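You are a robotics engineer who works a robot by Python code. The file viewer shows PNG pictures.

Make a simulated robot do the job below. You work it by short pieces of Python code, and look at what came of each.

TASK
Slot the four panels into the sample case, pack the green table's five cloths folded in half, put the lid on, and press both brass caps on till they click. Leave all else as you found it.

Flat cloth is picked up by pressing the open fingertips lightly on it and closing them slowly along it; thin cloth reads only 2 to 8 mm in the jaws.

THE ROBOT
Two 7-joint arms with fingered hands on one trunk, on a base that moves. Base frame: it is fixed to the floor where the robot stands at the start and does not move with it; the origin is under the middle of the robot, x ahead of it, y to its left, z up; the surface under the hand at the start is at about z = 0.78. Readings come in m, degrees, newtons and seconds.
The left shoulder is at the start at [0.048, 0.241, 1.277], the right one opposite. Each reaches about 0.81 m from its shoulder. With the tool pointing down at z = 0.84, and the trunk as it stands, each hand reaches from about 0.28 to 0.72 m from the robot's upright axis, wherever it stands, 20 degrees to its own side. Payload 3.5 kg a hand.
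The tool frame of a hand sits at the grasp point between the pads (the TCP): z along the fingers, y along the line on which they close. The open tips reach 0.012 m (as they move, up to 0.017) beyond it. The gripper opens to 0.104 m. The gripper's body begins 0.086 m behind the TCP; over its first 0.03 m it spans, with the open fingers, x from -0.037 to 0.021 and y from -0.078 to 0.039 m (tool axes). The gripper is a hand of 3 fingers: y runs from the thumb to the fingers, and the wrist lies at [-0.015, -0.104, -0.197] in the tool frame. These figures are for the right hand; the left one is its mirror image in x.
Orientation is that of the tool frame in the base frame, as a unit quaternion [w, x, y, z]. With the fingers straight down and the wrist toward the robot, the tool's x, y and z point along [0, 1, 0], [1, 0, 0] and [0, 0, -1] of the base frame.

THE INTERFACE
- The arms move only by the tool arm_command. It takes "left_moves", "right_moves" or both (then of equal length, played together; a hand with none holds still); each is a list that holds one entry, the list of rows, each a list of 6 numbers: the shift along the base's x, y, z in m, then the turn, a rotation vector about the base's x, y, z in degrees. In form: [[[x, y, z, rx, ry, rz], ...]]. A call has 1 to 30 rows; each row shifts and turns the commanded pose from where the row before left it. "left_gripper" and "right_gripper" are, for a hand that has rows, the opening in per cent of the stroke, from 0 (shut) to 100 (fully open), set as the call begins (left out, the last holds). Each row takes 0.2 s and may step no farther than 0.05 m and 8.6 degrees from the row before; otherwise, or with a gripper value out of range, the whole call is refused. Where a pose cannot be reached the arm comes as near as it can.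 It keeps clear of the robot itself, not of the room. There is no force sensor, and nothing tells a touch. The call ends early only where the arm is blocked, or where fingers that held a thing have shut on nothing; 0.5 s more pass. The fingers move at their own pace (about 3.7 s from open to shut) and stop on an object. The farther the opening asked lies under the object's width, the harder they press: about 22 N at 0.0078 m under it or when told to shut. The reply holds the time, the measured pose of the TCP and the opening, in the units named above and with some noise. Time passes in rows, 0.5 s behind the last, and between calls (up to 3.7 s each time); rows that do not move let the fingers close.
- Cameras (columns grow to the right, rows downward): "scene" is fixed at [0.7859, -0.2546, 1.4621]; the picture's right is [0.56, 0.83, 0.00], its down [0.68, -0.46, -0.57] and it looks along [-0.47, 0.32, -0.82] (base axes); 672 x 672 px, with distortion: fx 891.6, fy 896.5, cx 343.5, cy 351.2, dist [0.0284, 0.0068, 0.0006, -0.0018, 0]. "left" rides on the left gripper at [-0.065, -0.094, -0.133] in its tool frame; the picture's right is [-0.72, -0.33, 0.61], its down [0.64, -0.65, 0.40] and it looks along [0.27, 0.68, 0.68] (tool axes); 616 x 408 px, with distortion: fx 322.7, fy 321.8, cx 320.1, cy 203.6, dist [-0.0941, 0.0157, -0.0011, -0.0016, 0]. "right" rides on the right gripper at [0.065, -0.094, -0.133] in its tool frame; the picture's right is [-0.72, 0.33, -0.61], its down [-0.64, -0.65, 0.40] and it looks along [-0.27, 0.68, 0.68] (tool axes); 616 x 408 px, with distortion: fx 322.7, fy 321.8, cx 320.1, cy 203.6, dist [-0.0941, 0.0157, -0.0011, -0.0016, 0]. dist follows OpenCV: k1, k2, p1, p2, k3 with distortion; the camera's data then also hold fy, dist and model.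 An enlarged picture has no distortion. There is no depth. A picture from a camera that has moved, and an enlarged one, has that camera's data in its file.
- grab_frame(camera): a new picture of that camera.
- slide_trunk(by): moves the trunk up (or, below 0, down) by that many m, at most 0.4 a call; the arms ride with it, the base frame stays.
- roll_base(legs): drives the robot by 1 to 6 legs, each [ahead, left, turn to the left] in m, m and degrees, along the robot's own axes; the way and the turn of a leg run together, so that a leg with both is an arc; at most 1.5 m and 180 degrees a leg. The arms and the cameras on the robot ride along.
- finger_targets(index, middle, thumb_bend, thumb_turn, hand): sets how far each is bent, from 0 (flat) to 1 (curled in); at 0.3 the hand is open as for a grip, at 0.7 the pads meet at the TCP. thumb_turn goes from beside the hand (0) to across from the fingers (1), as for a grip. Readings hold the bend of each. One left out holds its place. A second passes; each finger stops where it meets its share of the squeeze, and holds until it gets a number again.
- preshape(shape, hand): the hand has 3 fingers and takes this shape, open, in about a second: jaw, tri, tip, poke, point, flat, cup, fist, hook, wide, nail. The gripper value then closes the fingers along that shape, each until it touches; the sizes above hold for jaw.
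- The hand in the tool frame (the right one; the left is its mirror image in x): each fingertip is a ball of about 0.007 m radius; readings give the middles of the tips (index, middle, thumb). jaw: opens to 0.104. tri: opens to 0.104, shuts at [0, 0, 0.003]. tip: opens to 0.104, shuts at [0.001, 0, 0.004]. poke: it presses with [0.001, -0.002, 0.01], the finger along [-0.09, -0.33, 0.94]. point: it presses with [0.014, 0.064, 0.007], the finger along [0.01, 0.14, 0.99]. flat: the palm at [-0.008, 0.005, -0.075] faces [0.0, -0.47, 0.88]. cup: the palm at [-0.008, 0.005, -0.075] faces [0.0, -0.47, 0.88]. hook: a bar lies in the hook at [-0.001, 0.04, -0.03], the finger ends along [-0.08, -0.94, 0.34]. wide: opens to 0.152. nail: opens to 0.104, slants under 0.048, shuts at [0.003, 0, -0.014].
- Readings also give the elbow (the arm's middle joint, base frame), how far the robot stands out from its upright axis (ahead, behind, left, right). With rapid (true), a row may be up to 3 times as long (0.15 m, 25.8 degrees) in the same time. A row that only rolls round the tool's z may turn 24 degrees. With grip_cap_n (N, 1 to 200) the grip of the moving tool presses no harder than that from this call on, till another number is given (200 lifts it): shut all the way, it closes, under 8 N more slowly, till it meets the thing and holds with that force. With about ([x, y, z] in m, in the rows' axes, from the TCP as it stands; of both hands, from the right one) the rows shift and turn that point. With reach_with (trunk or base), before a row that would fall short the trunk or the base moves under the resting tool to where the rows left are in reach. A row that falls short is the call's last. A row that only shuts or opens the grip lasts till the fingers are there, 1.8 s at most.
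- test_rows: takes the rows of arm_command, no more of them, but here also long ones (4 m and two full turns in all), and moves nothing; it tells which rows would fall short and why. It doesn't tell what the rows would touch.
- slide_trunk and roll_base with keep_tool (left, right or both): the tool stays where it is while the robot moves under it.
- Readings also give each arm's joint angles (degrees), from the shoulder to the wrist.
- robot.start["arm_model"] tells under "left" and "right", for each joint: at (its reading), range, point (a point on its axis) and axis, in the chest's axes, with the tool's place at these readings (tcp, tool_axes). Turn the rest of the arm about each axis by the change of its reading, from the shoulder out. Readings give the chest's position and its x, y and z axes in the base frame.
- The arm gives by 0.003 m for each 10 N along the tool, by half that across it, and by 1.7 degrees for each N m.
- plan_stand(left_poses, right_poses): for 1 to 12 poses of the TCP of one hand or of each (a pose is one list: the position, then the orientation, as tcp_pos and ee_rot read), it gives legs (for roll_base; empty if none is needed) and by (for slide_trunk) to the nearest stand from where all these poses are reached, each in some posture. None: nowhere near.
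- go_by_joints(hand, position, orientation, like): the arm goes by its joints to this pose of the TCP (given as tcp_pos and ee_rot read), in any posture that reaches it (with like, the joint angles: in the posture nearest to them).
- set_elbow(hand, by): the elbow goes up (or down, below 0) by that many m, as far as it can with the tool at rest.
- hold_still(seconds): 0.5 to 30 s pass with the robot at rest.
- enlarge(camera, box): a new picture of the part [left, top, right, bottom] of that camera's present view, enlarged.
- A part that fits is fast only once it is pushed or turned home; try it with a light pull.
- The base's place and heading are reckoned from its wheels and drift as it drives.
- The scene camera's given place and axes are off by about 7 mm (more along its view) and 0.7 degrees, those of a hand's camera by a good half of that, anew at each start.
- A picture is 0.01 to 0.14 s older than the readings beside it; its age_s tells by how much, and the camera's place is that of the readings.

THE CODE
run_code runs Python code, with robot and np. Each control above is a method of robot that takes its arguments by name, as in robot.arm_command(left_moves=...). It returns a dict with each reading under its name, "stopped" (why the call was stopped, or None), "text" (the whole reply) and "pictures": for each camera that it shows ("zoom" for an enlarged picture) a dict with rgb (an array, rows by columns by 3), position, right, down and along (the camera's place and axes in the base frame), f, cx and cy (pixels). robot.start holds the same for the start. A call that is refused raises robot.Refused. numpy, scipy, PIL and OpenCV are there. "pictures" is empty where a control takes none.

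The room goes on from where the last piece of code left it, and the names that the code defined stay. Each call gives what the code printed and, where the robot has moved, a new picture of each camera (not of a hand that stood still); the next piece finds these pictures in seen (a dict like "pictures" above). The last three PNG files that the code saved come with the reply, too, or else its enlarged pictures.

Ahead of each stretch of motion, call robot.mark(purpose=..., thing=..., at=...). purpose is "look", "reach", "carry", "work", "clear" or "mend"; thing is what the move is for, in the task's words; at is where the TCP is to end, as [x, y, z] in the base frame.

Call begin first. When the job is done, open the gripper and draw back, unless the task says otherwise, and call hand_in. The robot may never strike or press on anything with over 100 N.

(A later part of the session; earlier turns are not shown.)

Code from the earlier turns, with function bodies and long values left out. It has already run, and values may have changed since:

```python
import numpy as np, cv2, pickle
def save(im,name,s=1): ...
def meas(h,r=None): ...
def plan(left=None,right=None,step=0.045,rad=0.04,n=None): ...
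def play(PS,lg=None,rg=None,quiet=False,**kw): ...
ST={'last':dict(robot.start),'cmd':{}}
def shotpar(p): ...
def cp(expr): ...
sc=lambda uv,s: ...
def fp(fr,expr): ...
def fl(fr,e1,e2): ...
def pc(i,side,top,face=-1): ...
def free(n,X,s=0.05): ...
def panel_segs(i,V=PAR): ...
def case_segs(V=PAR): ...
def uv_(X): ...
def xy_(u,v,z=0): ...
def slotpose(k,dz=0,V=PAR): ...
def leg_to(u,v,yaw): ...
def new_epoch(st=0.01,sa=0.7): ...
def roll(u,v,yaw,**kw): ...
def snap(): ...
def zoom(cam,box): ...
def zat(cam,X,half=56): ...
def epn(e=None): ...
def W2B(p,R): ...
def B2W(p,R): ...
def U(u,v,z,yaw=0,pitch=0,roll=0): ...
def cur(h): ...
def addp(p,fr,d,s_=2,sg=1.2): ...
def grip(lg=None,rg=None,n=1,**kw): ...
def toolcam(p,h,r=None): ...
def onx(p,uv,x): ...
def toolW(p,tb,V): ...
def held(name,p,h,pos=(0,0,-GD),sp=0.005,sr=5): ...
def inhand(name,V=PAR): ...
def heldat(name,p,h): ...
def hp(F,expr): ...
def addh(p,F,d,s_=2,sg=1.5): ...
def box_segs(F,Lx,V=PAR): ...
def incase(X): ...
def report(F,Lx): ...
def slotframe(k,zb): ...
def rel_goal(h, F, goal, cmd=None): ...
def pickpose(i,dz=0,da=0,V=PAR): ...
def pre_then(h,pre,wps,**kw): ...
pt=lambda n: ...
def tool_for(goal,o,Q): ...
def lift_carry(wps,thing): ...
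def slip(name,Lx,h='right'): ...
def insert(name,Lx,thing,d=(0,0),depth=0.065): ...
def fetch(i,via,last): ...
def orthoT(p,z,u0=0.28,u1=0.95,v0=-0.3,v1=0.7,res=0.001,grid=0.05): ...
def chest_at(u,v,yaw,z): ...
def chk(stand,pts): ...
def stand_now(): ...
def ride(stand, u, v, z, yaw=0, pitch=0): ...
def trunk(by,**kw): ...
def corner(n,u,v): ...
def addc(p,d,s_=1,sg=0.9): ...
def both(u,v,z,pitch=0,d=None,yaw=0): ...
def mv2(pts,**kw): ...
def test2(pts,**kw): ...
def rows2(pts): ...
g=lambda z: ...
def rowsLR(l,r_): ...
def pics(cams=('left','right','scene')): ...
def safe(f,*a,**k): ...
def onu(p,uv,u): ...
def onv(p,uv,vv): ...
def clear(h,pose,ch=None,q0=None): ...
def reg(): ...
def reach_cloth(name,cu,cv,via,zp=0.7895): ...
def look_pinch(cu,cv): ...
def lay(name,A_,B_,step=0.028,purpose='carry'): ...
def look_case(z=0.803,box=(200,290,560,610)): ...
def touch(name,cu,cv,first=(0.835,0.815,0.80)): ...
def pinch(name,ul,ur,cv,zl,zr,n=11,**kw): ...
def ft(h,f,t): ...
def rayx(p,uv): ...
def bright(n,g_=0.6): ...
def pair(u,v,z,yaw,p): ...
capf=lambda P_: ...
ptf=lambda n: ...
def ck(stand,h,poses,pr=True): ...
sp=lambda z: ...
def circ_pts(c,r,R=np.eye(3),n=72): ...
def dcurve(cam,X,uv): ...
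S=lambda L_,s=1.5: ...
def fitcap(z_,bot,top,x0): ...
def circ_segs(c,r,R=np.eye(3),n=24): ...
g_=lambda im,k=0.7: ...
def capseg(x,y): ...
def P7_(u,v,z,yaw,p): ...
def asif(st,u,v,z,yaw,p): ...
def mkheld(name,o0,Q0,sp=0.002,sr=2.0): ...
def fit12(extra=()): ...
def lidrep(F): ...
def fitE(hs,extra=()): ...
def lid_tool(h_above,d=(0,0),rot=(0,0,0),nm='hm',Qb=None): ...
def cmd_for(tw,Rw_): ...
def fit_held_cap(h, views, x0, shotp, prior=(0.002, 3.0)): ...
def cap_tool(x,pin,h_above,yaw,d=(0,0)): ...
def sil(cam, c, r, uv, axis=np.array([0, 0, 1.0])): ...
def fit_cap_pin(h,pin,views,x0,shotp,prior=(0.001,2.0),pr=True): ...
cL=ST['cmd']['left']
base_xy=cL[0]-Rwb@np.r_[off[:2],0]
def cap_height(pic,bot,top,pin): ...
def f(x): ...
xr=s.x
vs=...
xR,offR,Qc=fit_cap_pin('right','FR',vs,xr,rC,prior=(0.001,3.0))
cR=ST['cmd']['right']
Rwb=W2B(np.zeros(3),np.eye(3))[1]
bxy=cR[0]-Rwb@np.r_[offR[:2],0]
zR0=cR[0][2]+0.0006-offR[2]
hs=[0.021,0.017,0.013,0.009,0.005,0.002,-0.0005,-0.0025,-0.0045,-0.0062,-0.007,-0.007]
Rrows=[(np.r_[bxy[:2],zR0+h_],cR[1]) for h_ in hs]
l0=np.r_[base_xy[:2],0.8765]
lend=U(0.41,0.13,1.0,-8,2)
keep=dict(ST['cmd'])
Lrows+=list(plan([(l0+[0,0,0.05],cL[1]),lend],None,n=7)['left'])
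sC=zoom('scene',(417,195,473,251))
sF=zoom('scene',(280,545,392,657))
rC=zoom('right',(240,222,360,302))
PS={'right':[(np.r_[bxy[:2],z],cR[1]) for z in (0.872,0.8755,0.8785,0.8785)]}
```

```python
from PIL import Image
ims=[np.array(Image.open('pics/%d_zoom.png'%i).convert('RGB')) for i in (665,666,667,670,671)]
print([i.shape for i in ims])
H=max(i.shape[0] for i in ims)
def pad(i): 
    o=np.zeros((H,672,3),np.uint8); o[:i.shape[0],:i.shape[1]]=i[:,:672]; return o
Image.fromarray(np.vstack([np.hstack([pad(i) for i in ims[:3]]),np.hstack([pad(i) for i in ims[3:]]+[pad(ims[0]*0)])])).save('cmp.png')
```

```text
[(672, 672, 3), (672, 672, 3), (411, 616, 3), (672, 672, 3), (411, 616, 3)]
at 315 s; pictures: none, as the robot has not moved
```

View /workdir/runs/start0/cmp.png

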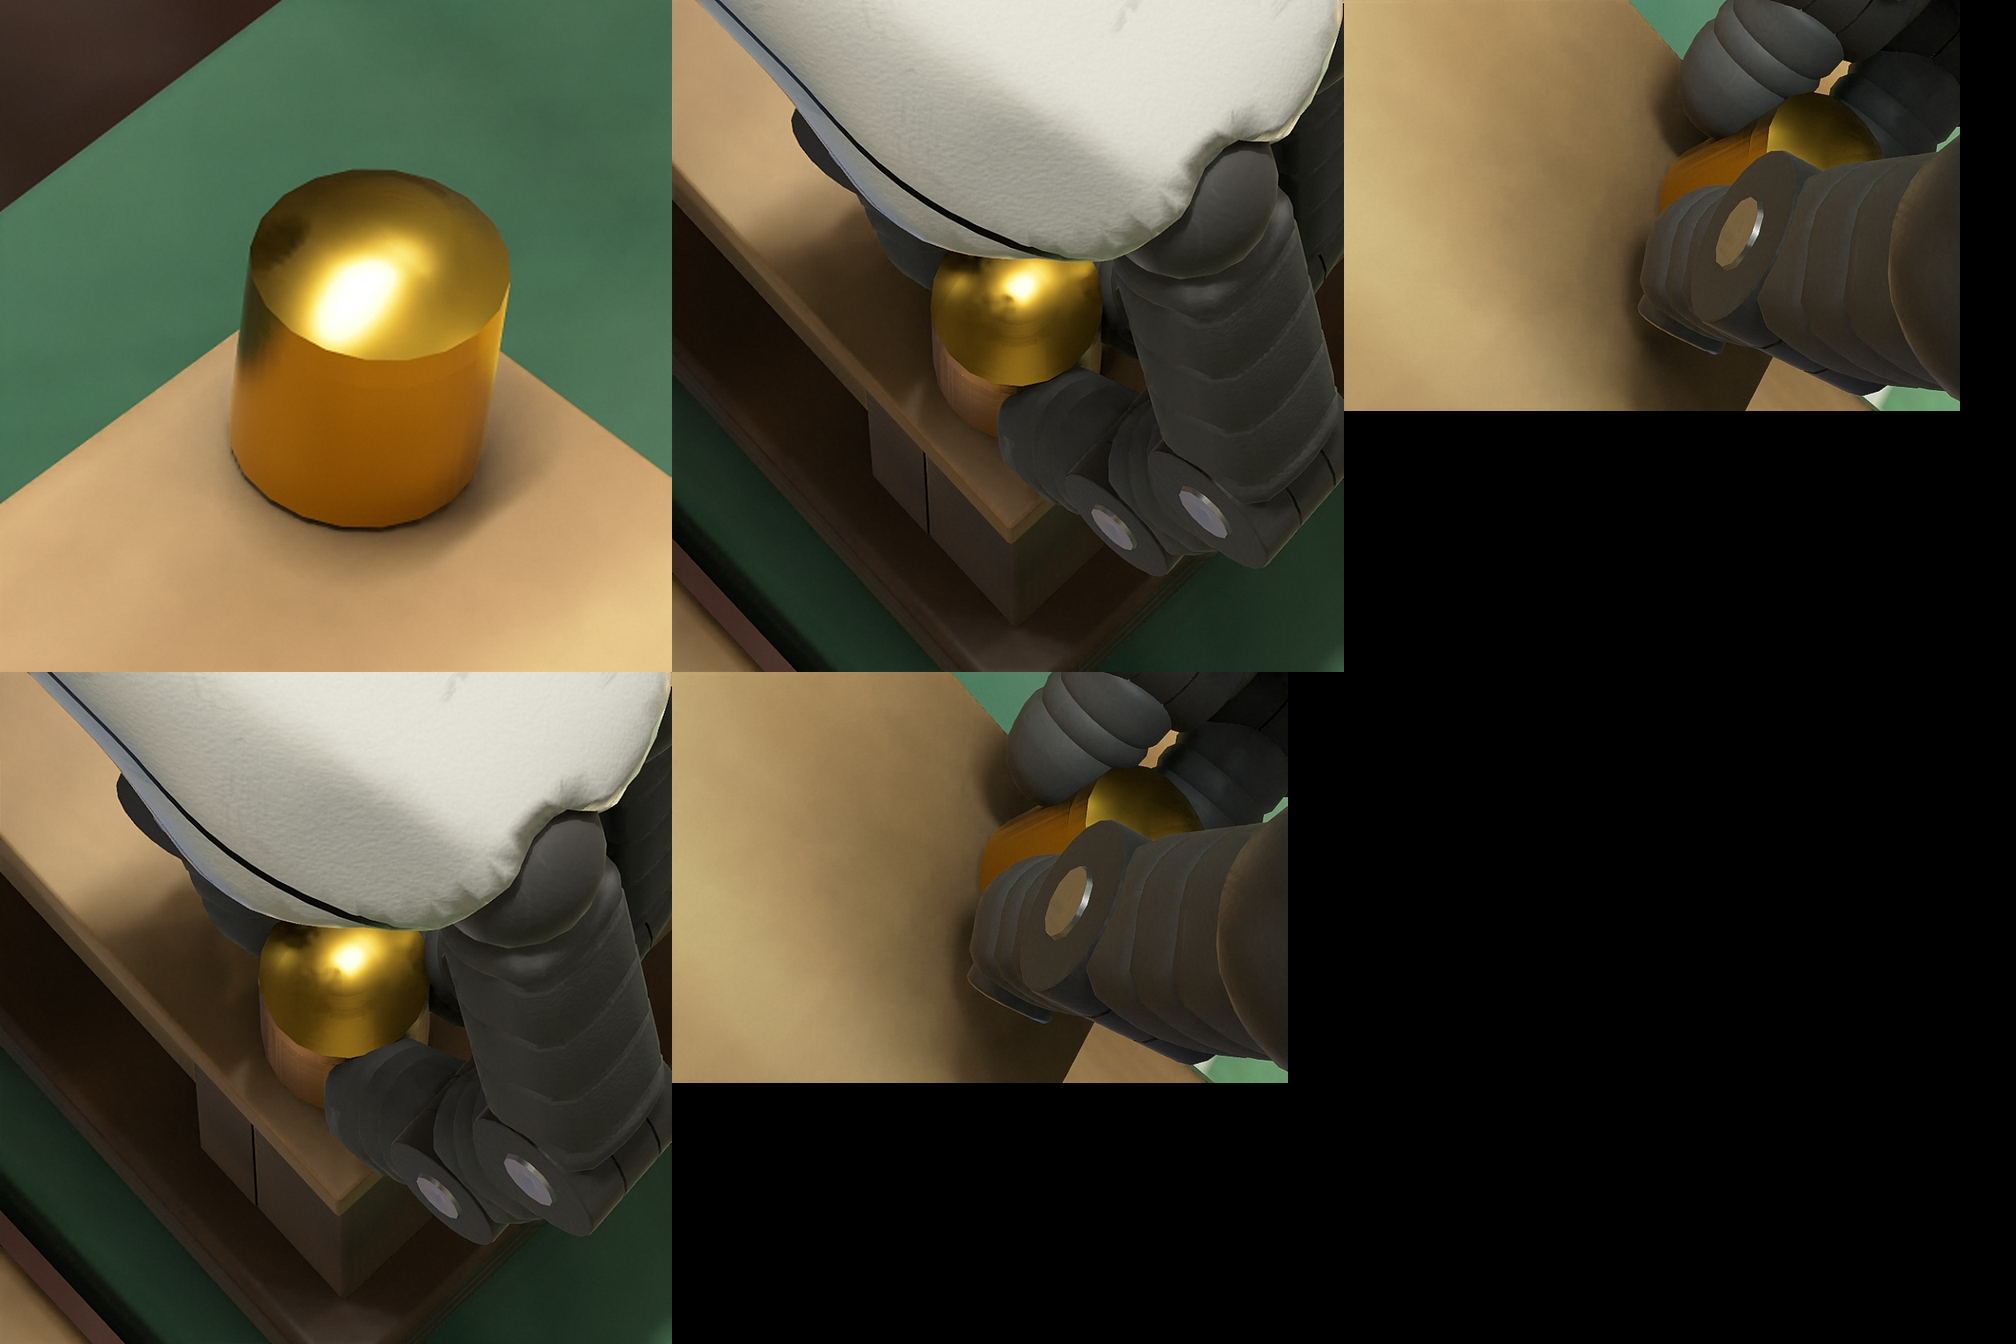

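```python
end=U(0.48,-0.24,1.0,8,3)
print(end[0])
robot.mark(purpose='clear',thing='brass cap',at=[float(x) for x in end[0]])
PS={'right':[(np.r_[bxy[:2],0.8765],cR[1])]*3}
r=safe(play,PS,None,45)
print(r['right_width'],r['right_fingertips'])
```

```text
[ 0.5072 -0.1598  1.0003]
t 316.1 stopped: None base [0.0711, 0.0456, 19.6] chest [0.0746, 0.0481, 1.4279]
  left [0.379  0.1946 1.0005] ypr [1.3 2.2 0.1] w 0.0453 err mm [0.6 0.5 0.2] deg 0.2 J [14.1, 21.0, -57.4, 116.7, -4.1, -76.3, 44.4] elb [0.059, 0.389, 1.148]
  right [ 0.5925 -0.1456  0.877 ] ypr [17.3  3.5 -2. ] w 0.0304 err mm [0.3 0.4 0.5] deg 0.2 J [3.6, 38.4, -27.0, 82.5, 12.2, -34.2, 35.4] elb [0.27, -0.325, 1.185]
0.0304 [[0.006, 0.025, 0.0037], [-0.0123, 0.0258, 0.0041], [0.0007, -0.0232, 0.0026]]
at 316 s; pictures: scene, right
```

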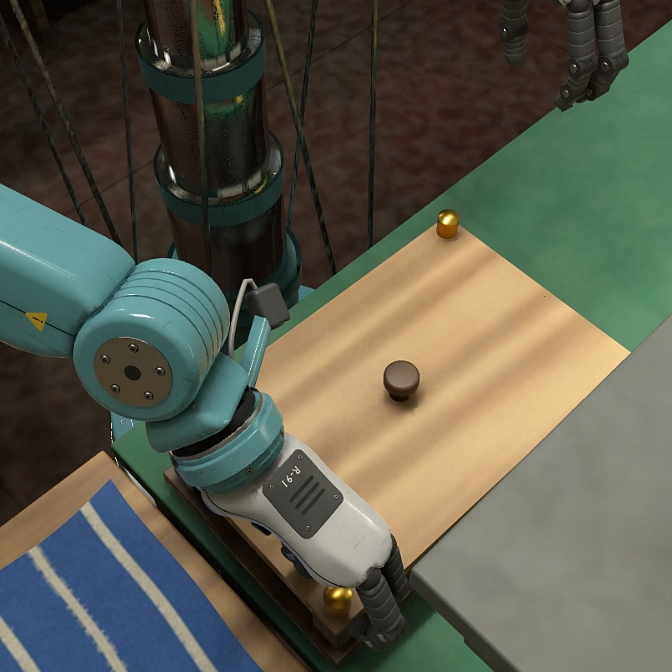

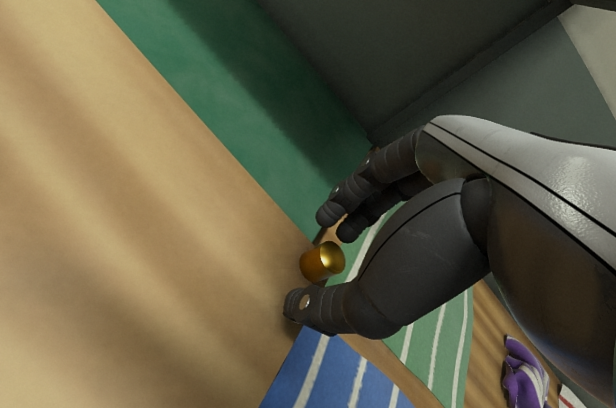

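```python
from scipy.spatial.transform import Rotation as Rot_, Slerp as Sl_
end=U(0.43,-0.27,1.0,8,3)
robot.mark(purpose='clear',thing='brass cap',at=[float(x) for x in end[0]])
p0=np.r_[bxy[:2],0.8765]; R0=cR[1]
rows=[(p0+[0,0,0.015],R0),(p0+[0,0,0.04],R0)]
a=p0+[0,0,0.04]; c=p0+[0,0,0.10]; b=end[0]
sl=Sl_([0,1],Rot_.from_matrix([R0,end[1]]))
for t in (0.22,0.43,0.62,0.78,0.91,1.0):
    rows.append(((1-t)**2*a+2*t*(1-t)*c+t*t*b, sl(t).as_matrix()))
P=np.array([p0]+[x[0] for x in rows]); print(np.round(np.linalg.norm(np.diff(P,axis=0),axis=1),3))
R_=[R0]+[x[1] for x in rows]
mv_=[list(map(float,np.r_[P[i+1]-P[i],np.degrees(Rot_.from_matrix(R_[i+1]@R_[i].T).as_rotvec())])) for i in range(len(rows))]
tr=robot.test_rows(right_moves=[mv_]); print(tr['text'][:400])
```

```text
[0.015 0.025 0.026 0.028 0.032 0.033 0.032 0.024]
every row is in reach
right fingertips at the last pose, as now bent (base frame): [[0.49, -0.183, 0.998], [0.497, -0.198, 0.998], [0.435, -0.206, 0.996]]
at 316 s; pictures: scene
```

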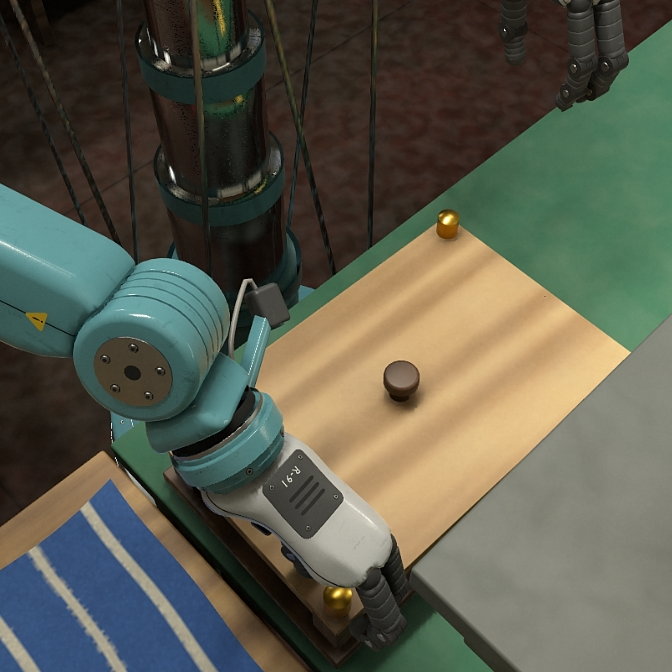

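```python
robot.mark(purpose='clear',thing='brass cap',at=[float(x) for x in end[0]])
r=safe(play,{'right':rows},None,None)
z1=zoom('scene',(280,545,392,657)); z2=zoom('scene',(392,170,504,282))
```

```text
t 318.9 stopped: None base [0.071, 0.0456, 19.6] chest [0.0746, 0.0482, 1.4284]
  left [0.379  0.1946 1.0005] ypr [1.3 2.2 0.1] w 0.0453 err mm [0.6 0.5 0.2] deg 0.2 J [14.1, 20.9, -57.4, 116.6, -4.2, -76.2, 44.4] elb [0.059, 0.389, 1.149]
  right [ 0.4626 -0.1974  1.0004] ypr [17.1  3.1 -0.1] w 0.0471 err mm [-0.1  0.1  0.1] deg 0.3 J [-40.7, 60.9, -1.2, 127.8, 7.5, -43.7, 57.2] elb [0.193, -0.445, 1.299]
at 319 s; pictures: scene, right, 678_zoom.png, 679_zoom.png
```

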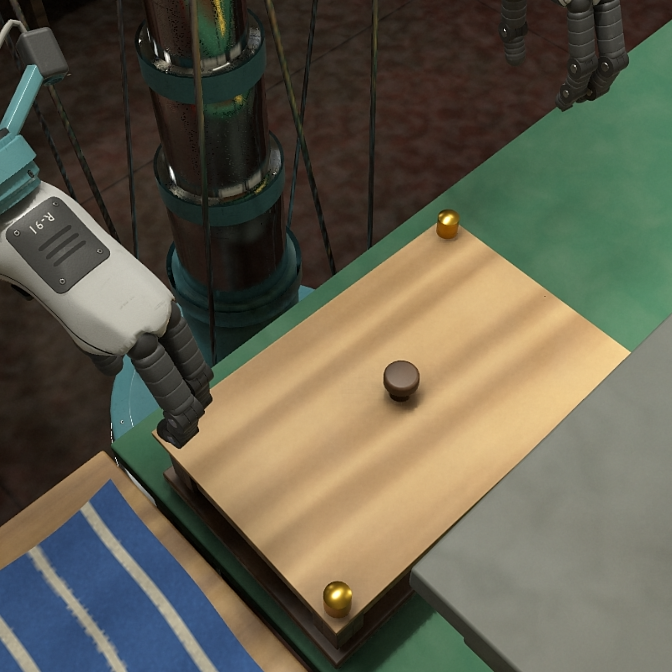

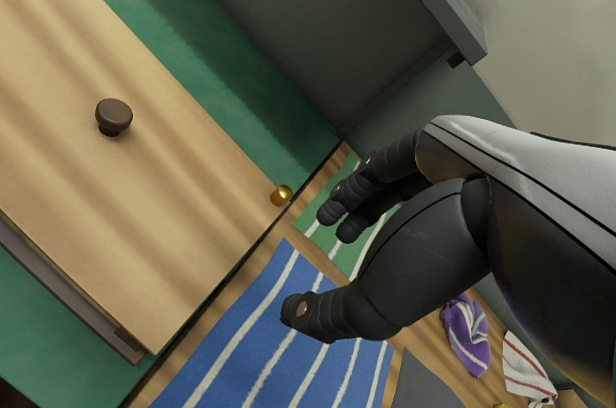

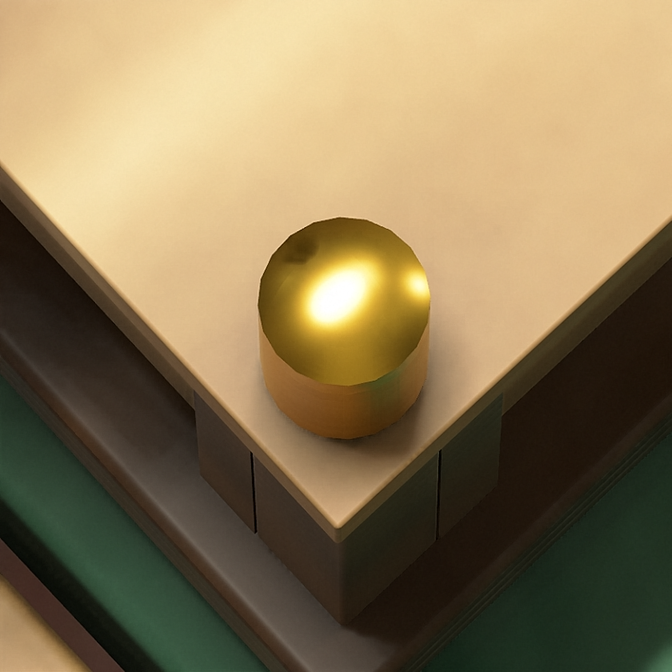

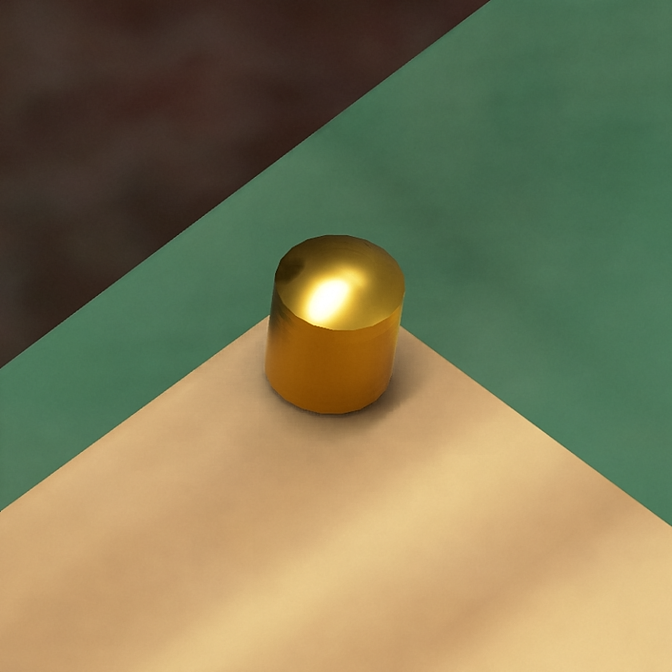

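```python
za=zoom('scene',(490,240,602,352)); 
gl=robot.grab_frame(camera='left')['pictures']['left']
Image.fromarray(gl['rgb']).save('last_left.png')
zb=zoom('right',(0,190,220,400)); zc=zoom('right',(230,160,335,230))
Image.fromarray(za['rgb']).save('last_a.png')
Image.fromarray(np.vstack([zb['rgb'][:, :616] if zb['rgb'].shape[1]>=616 else np.pad(zb['rgb'],((0,0),(0,616-zb['rgb'].shape[1]),(0,0))), zc['rgb'][:, :616] if zc['rgb'].shape[1]>=616 else np.pad(zc['rgb'],((0,0),(0,616-zc['rgb'].shape[1]),(0,0)))])).save('last_b.png')
```

```text
at 319 s; pictures: last_left.png, last_a.png, last_b.png
```

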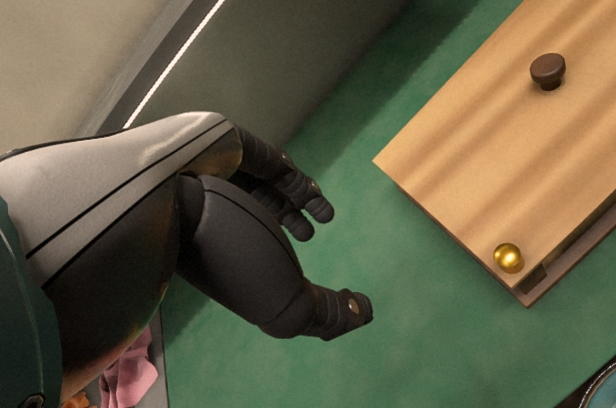

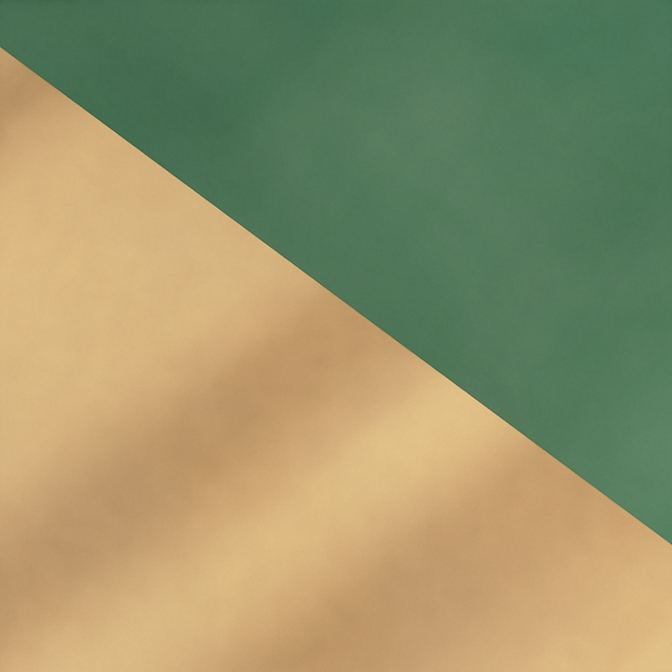

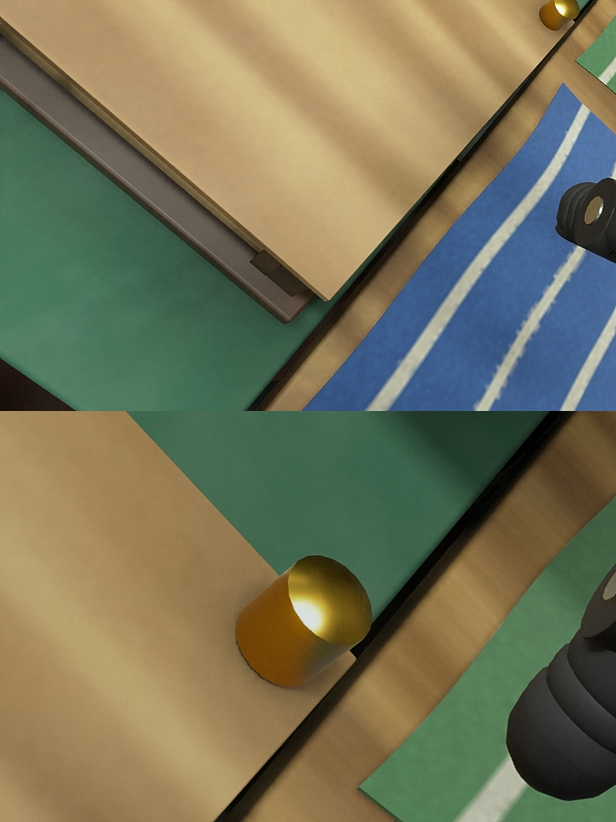

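Request:
hand_in()

```text
Handed in.
```

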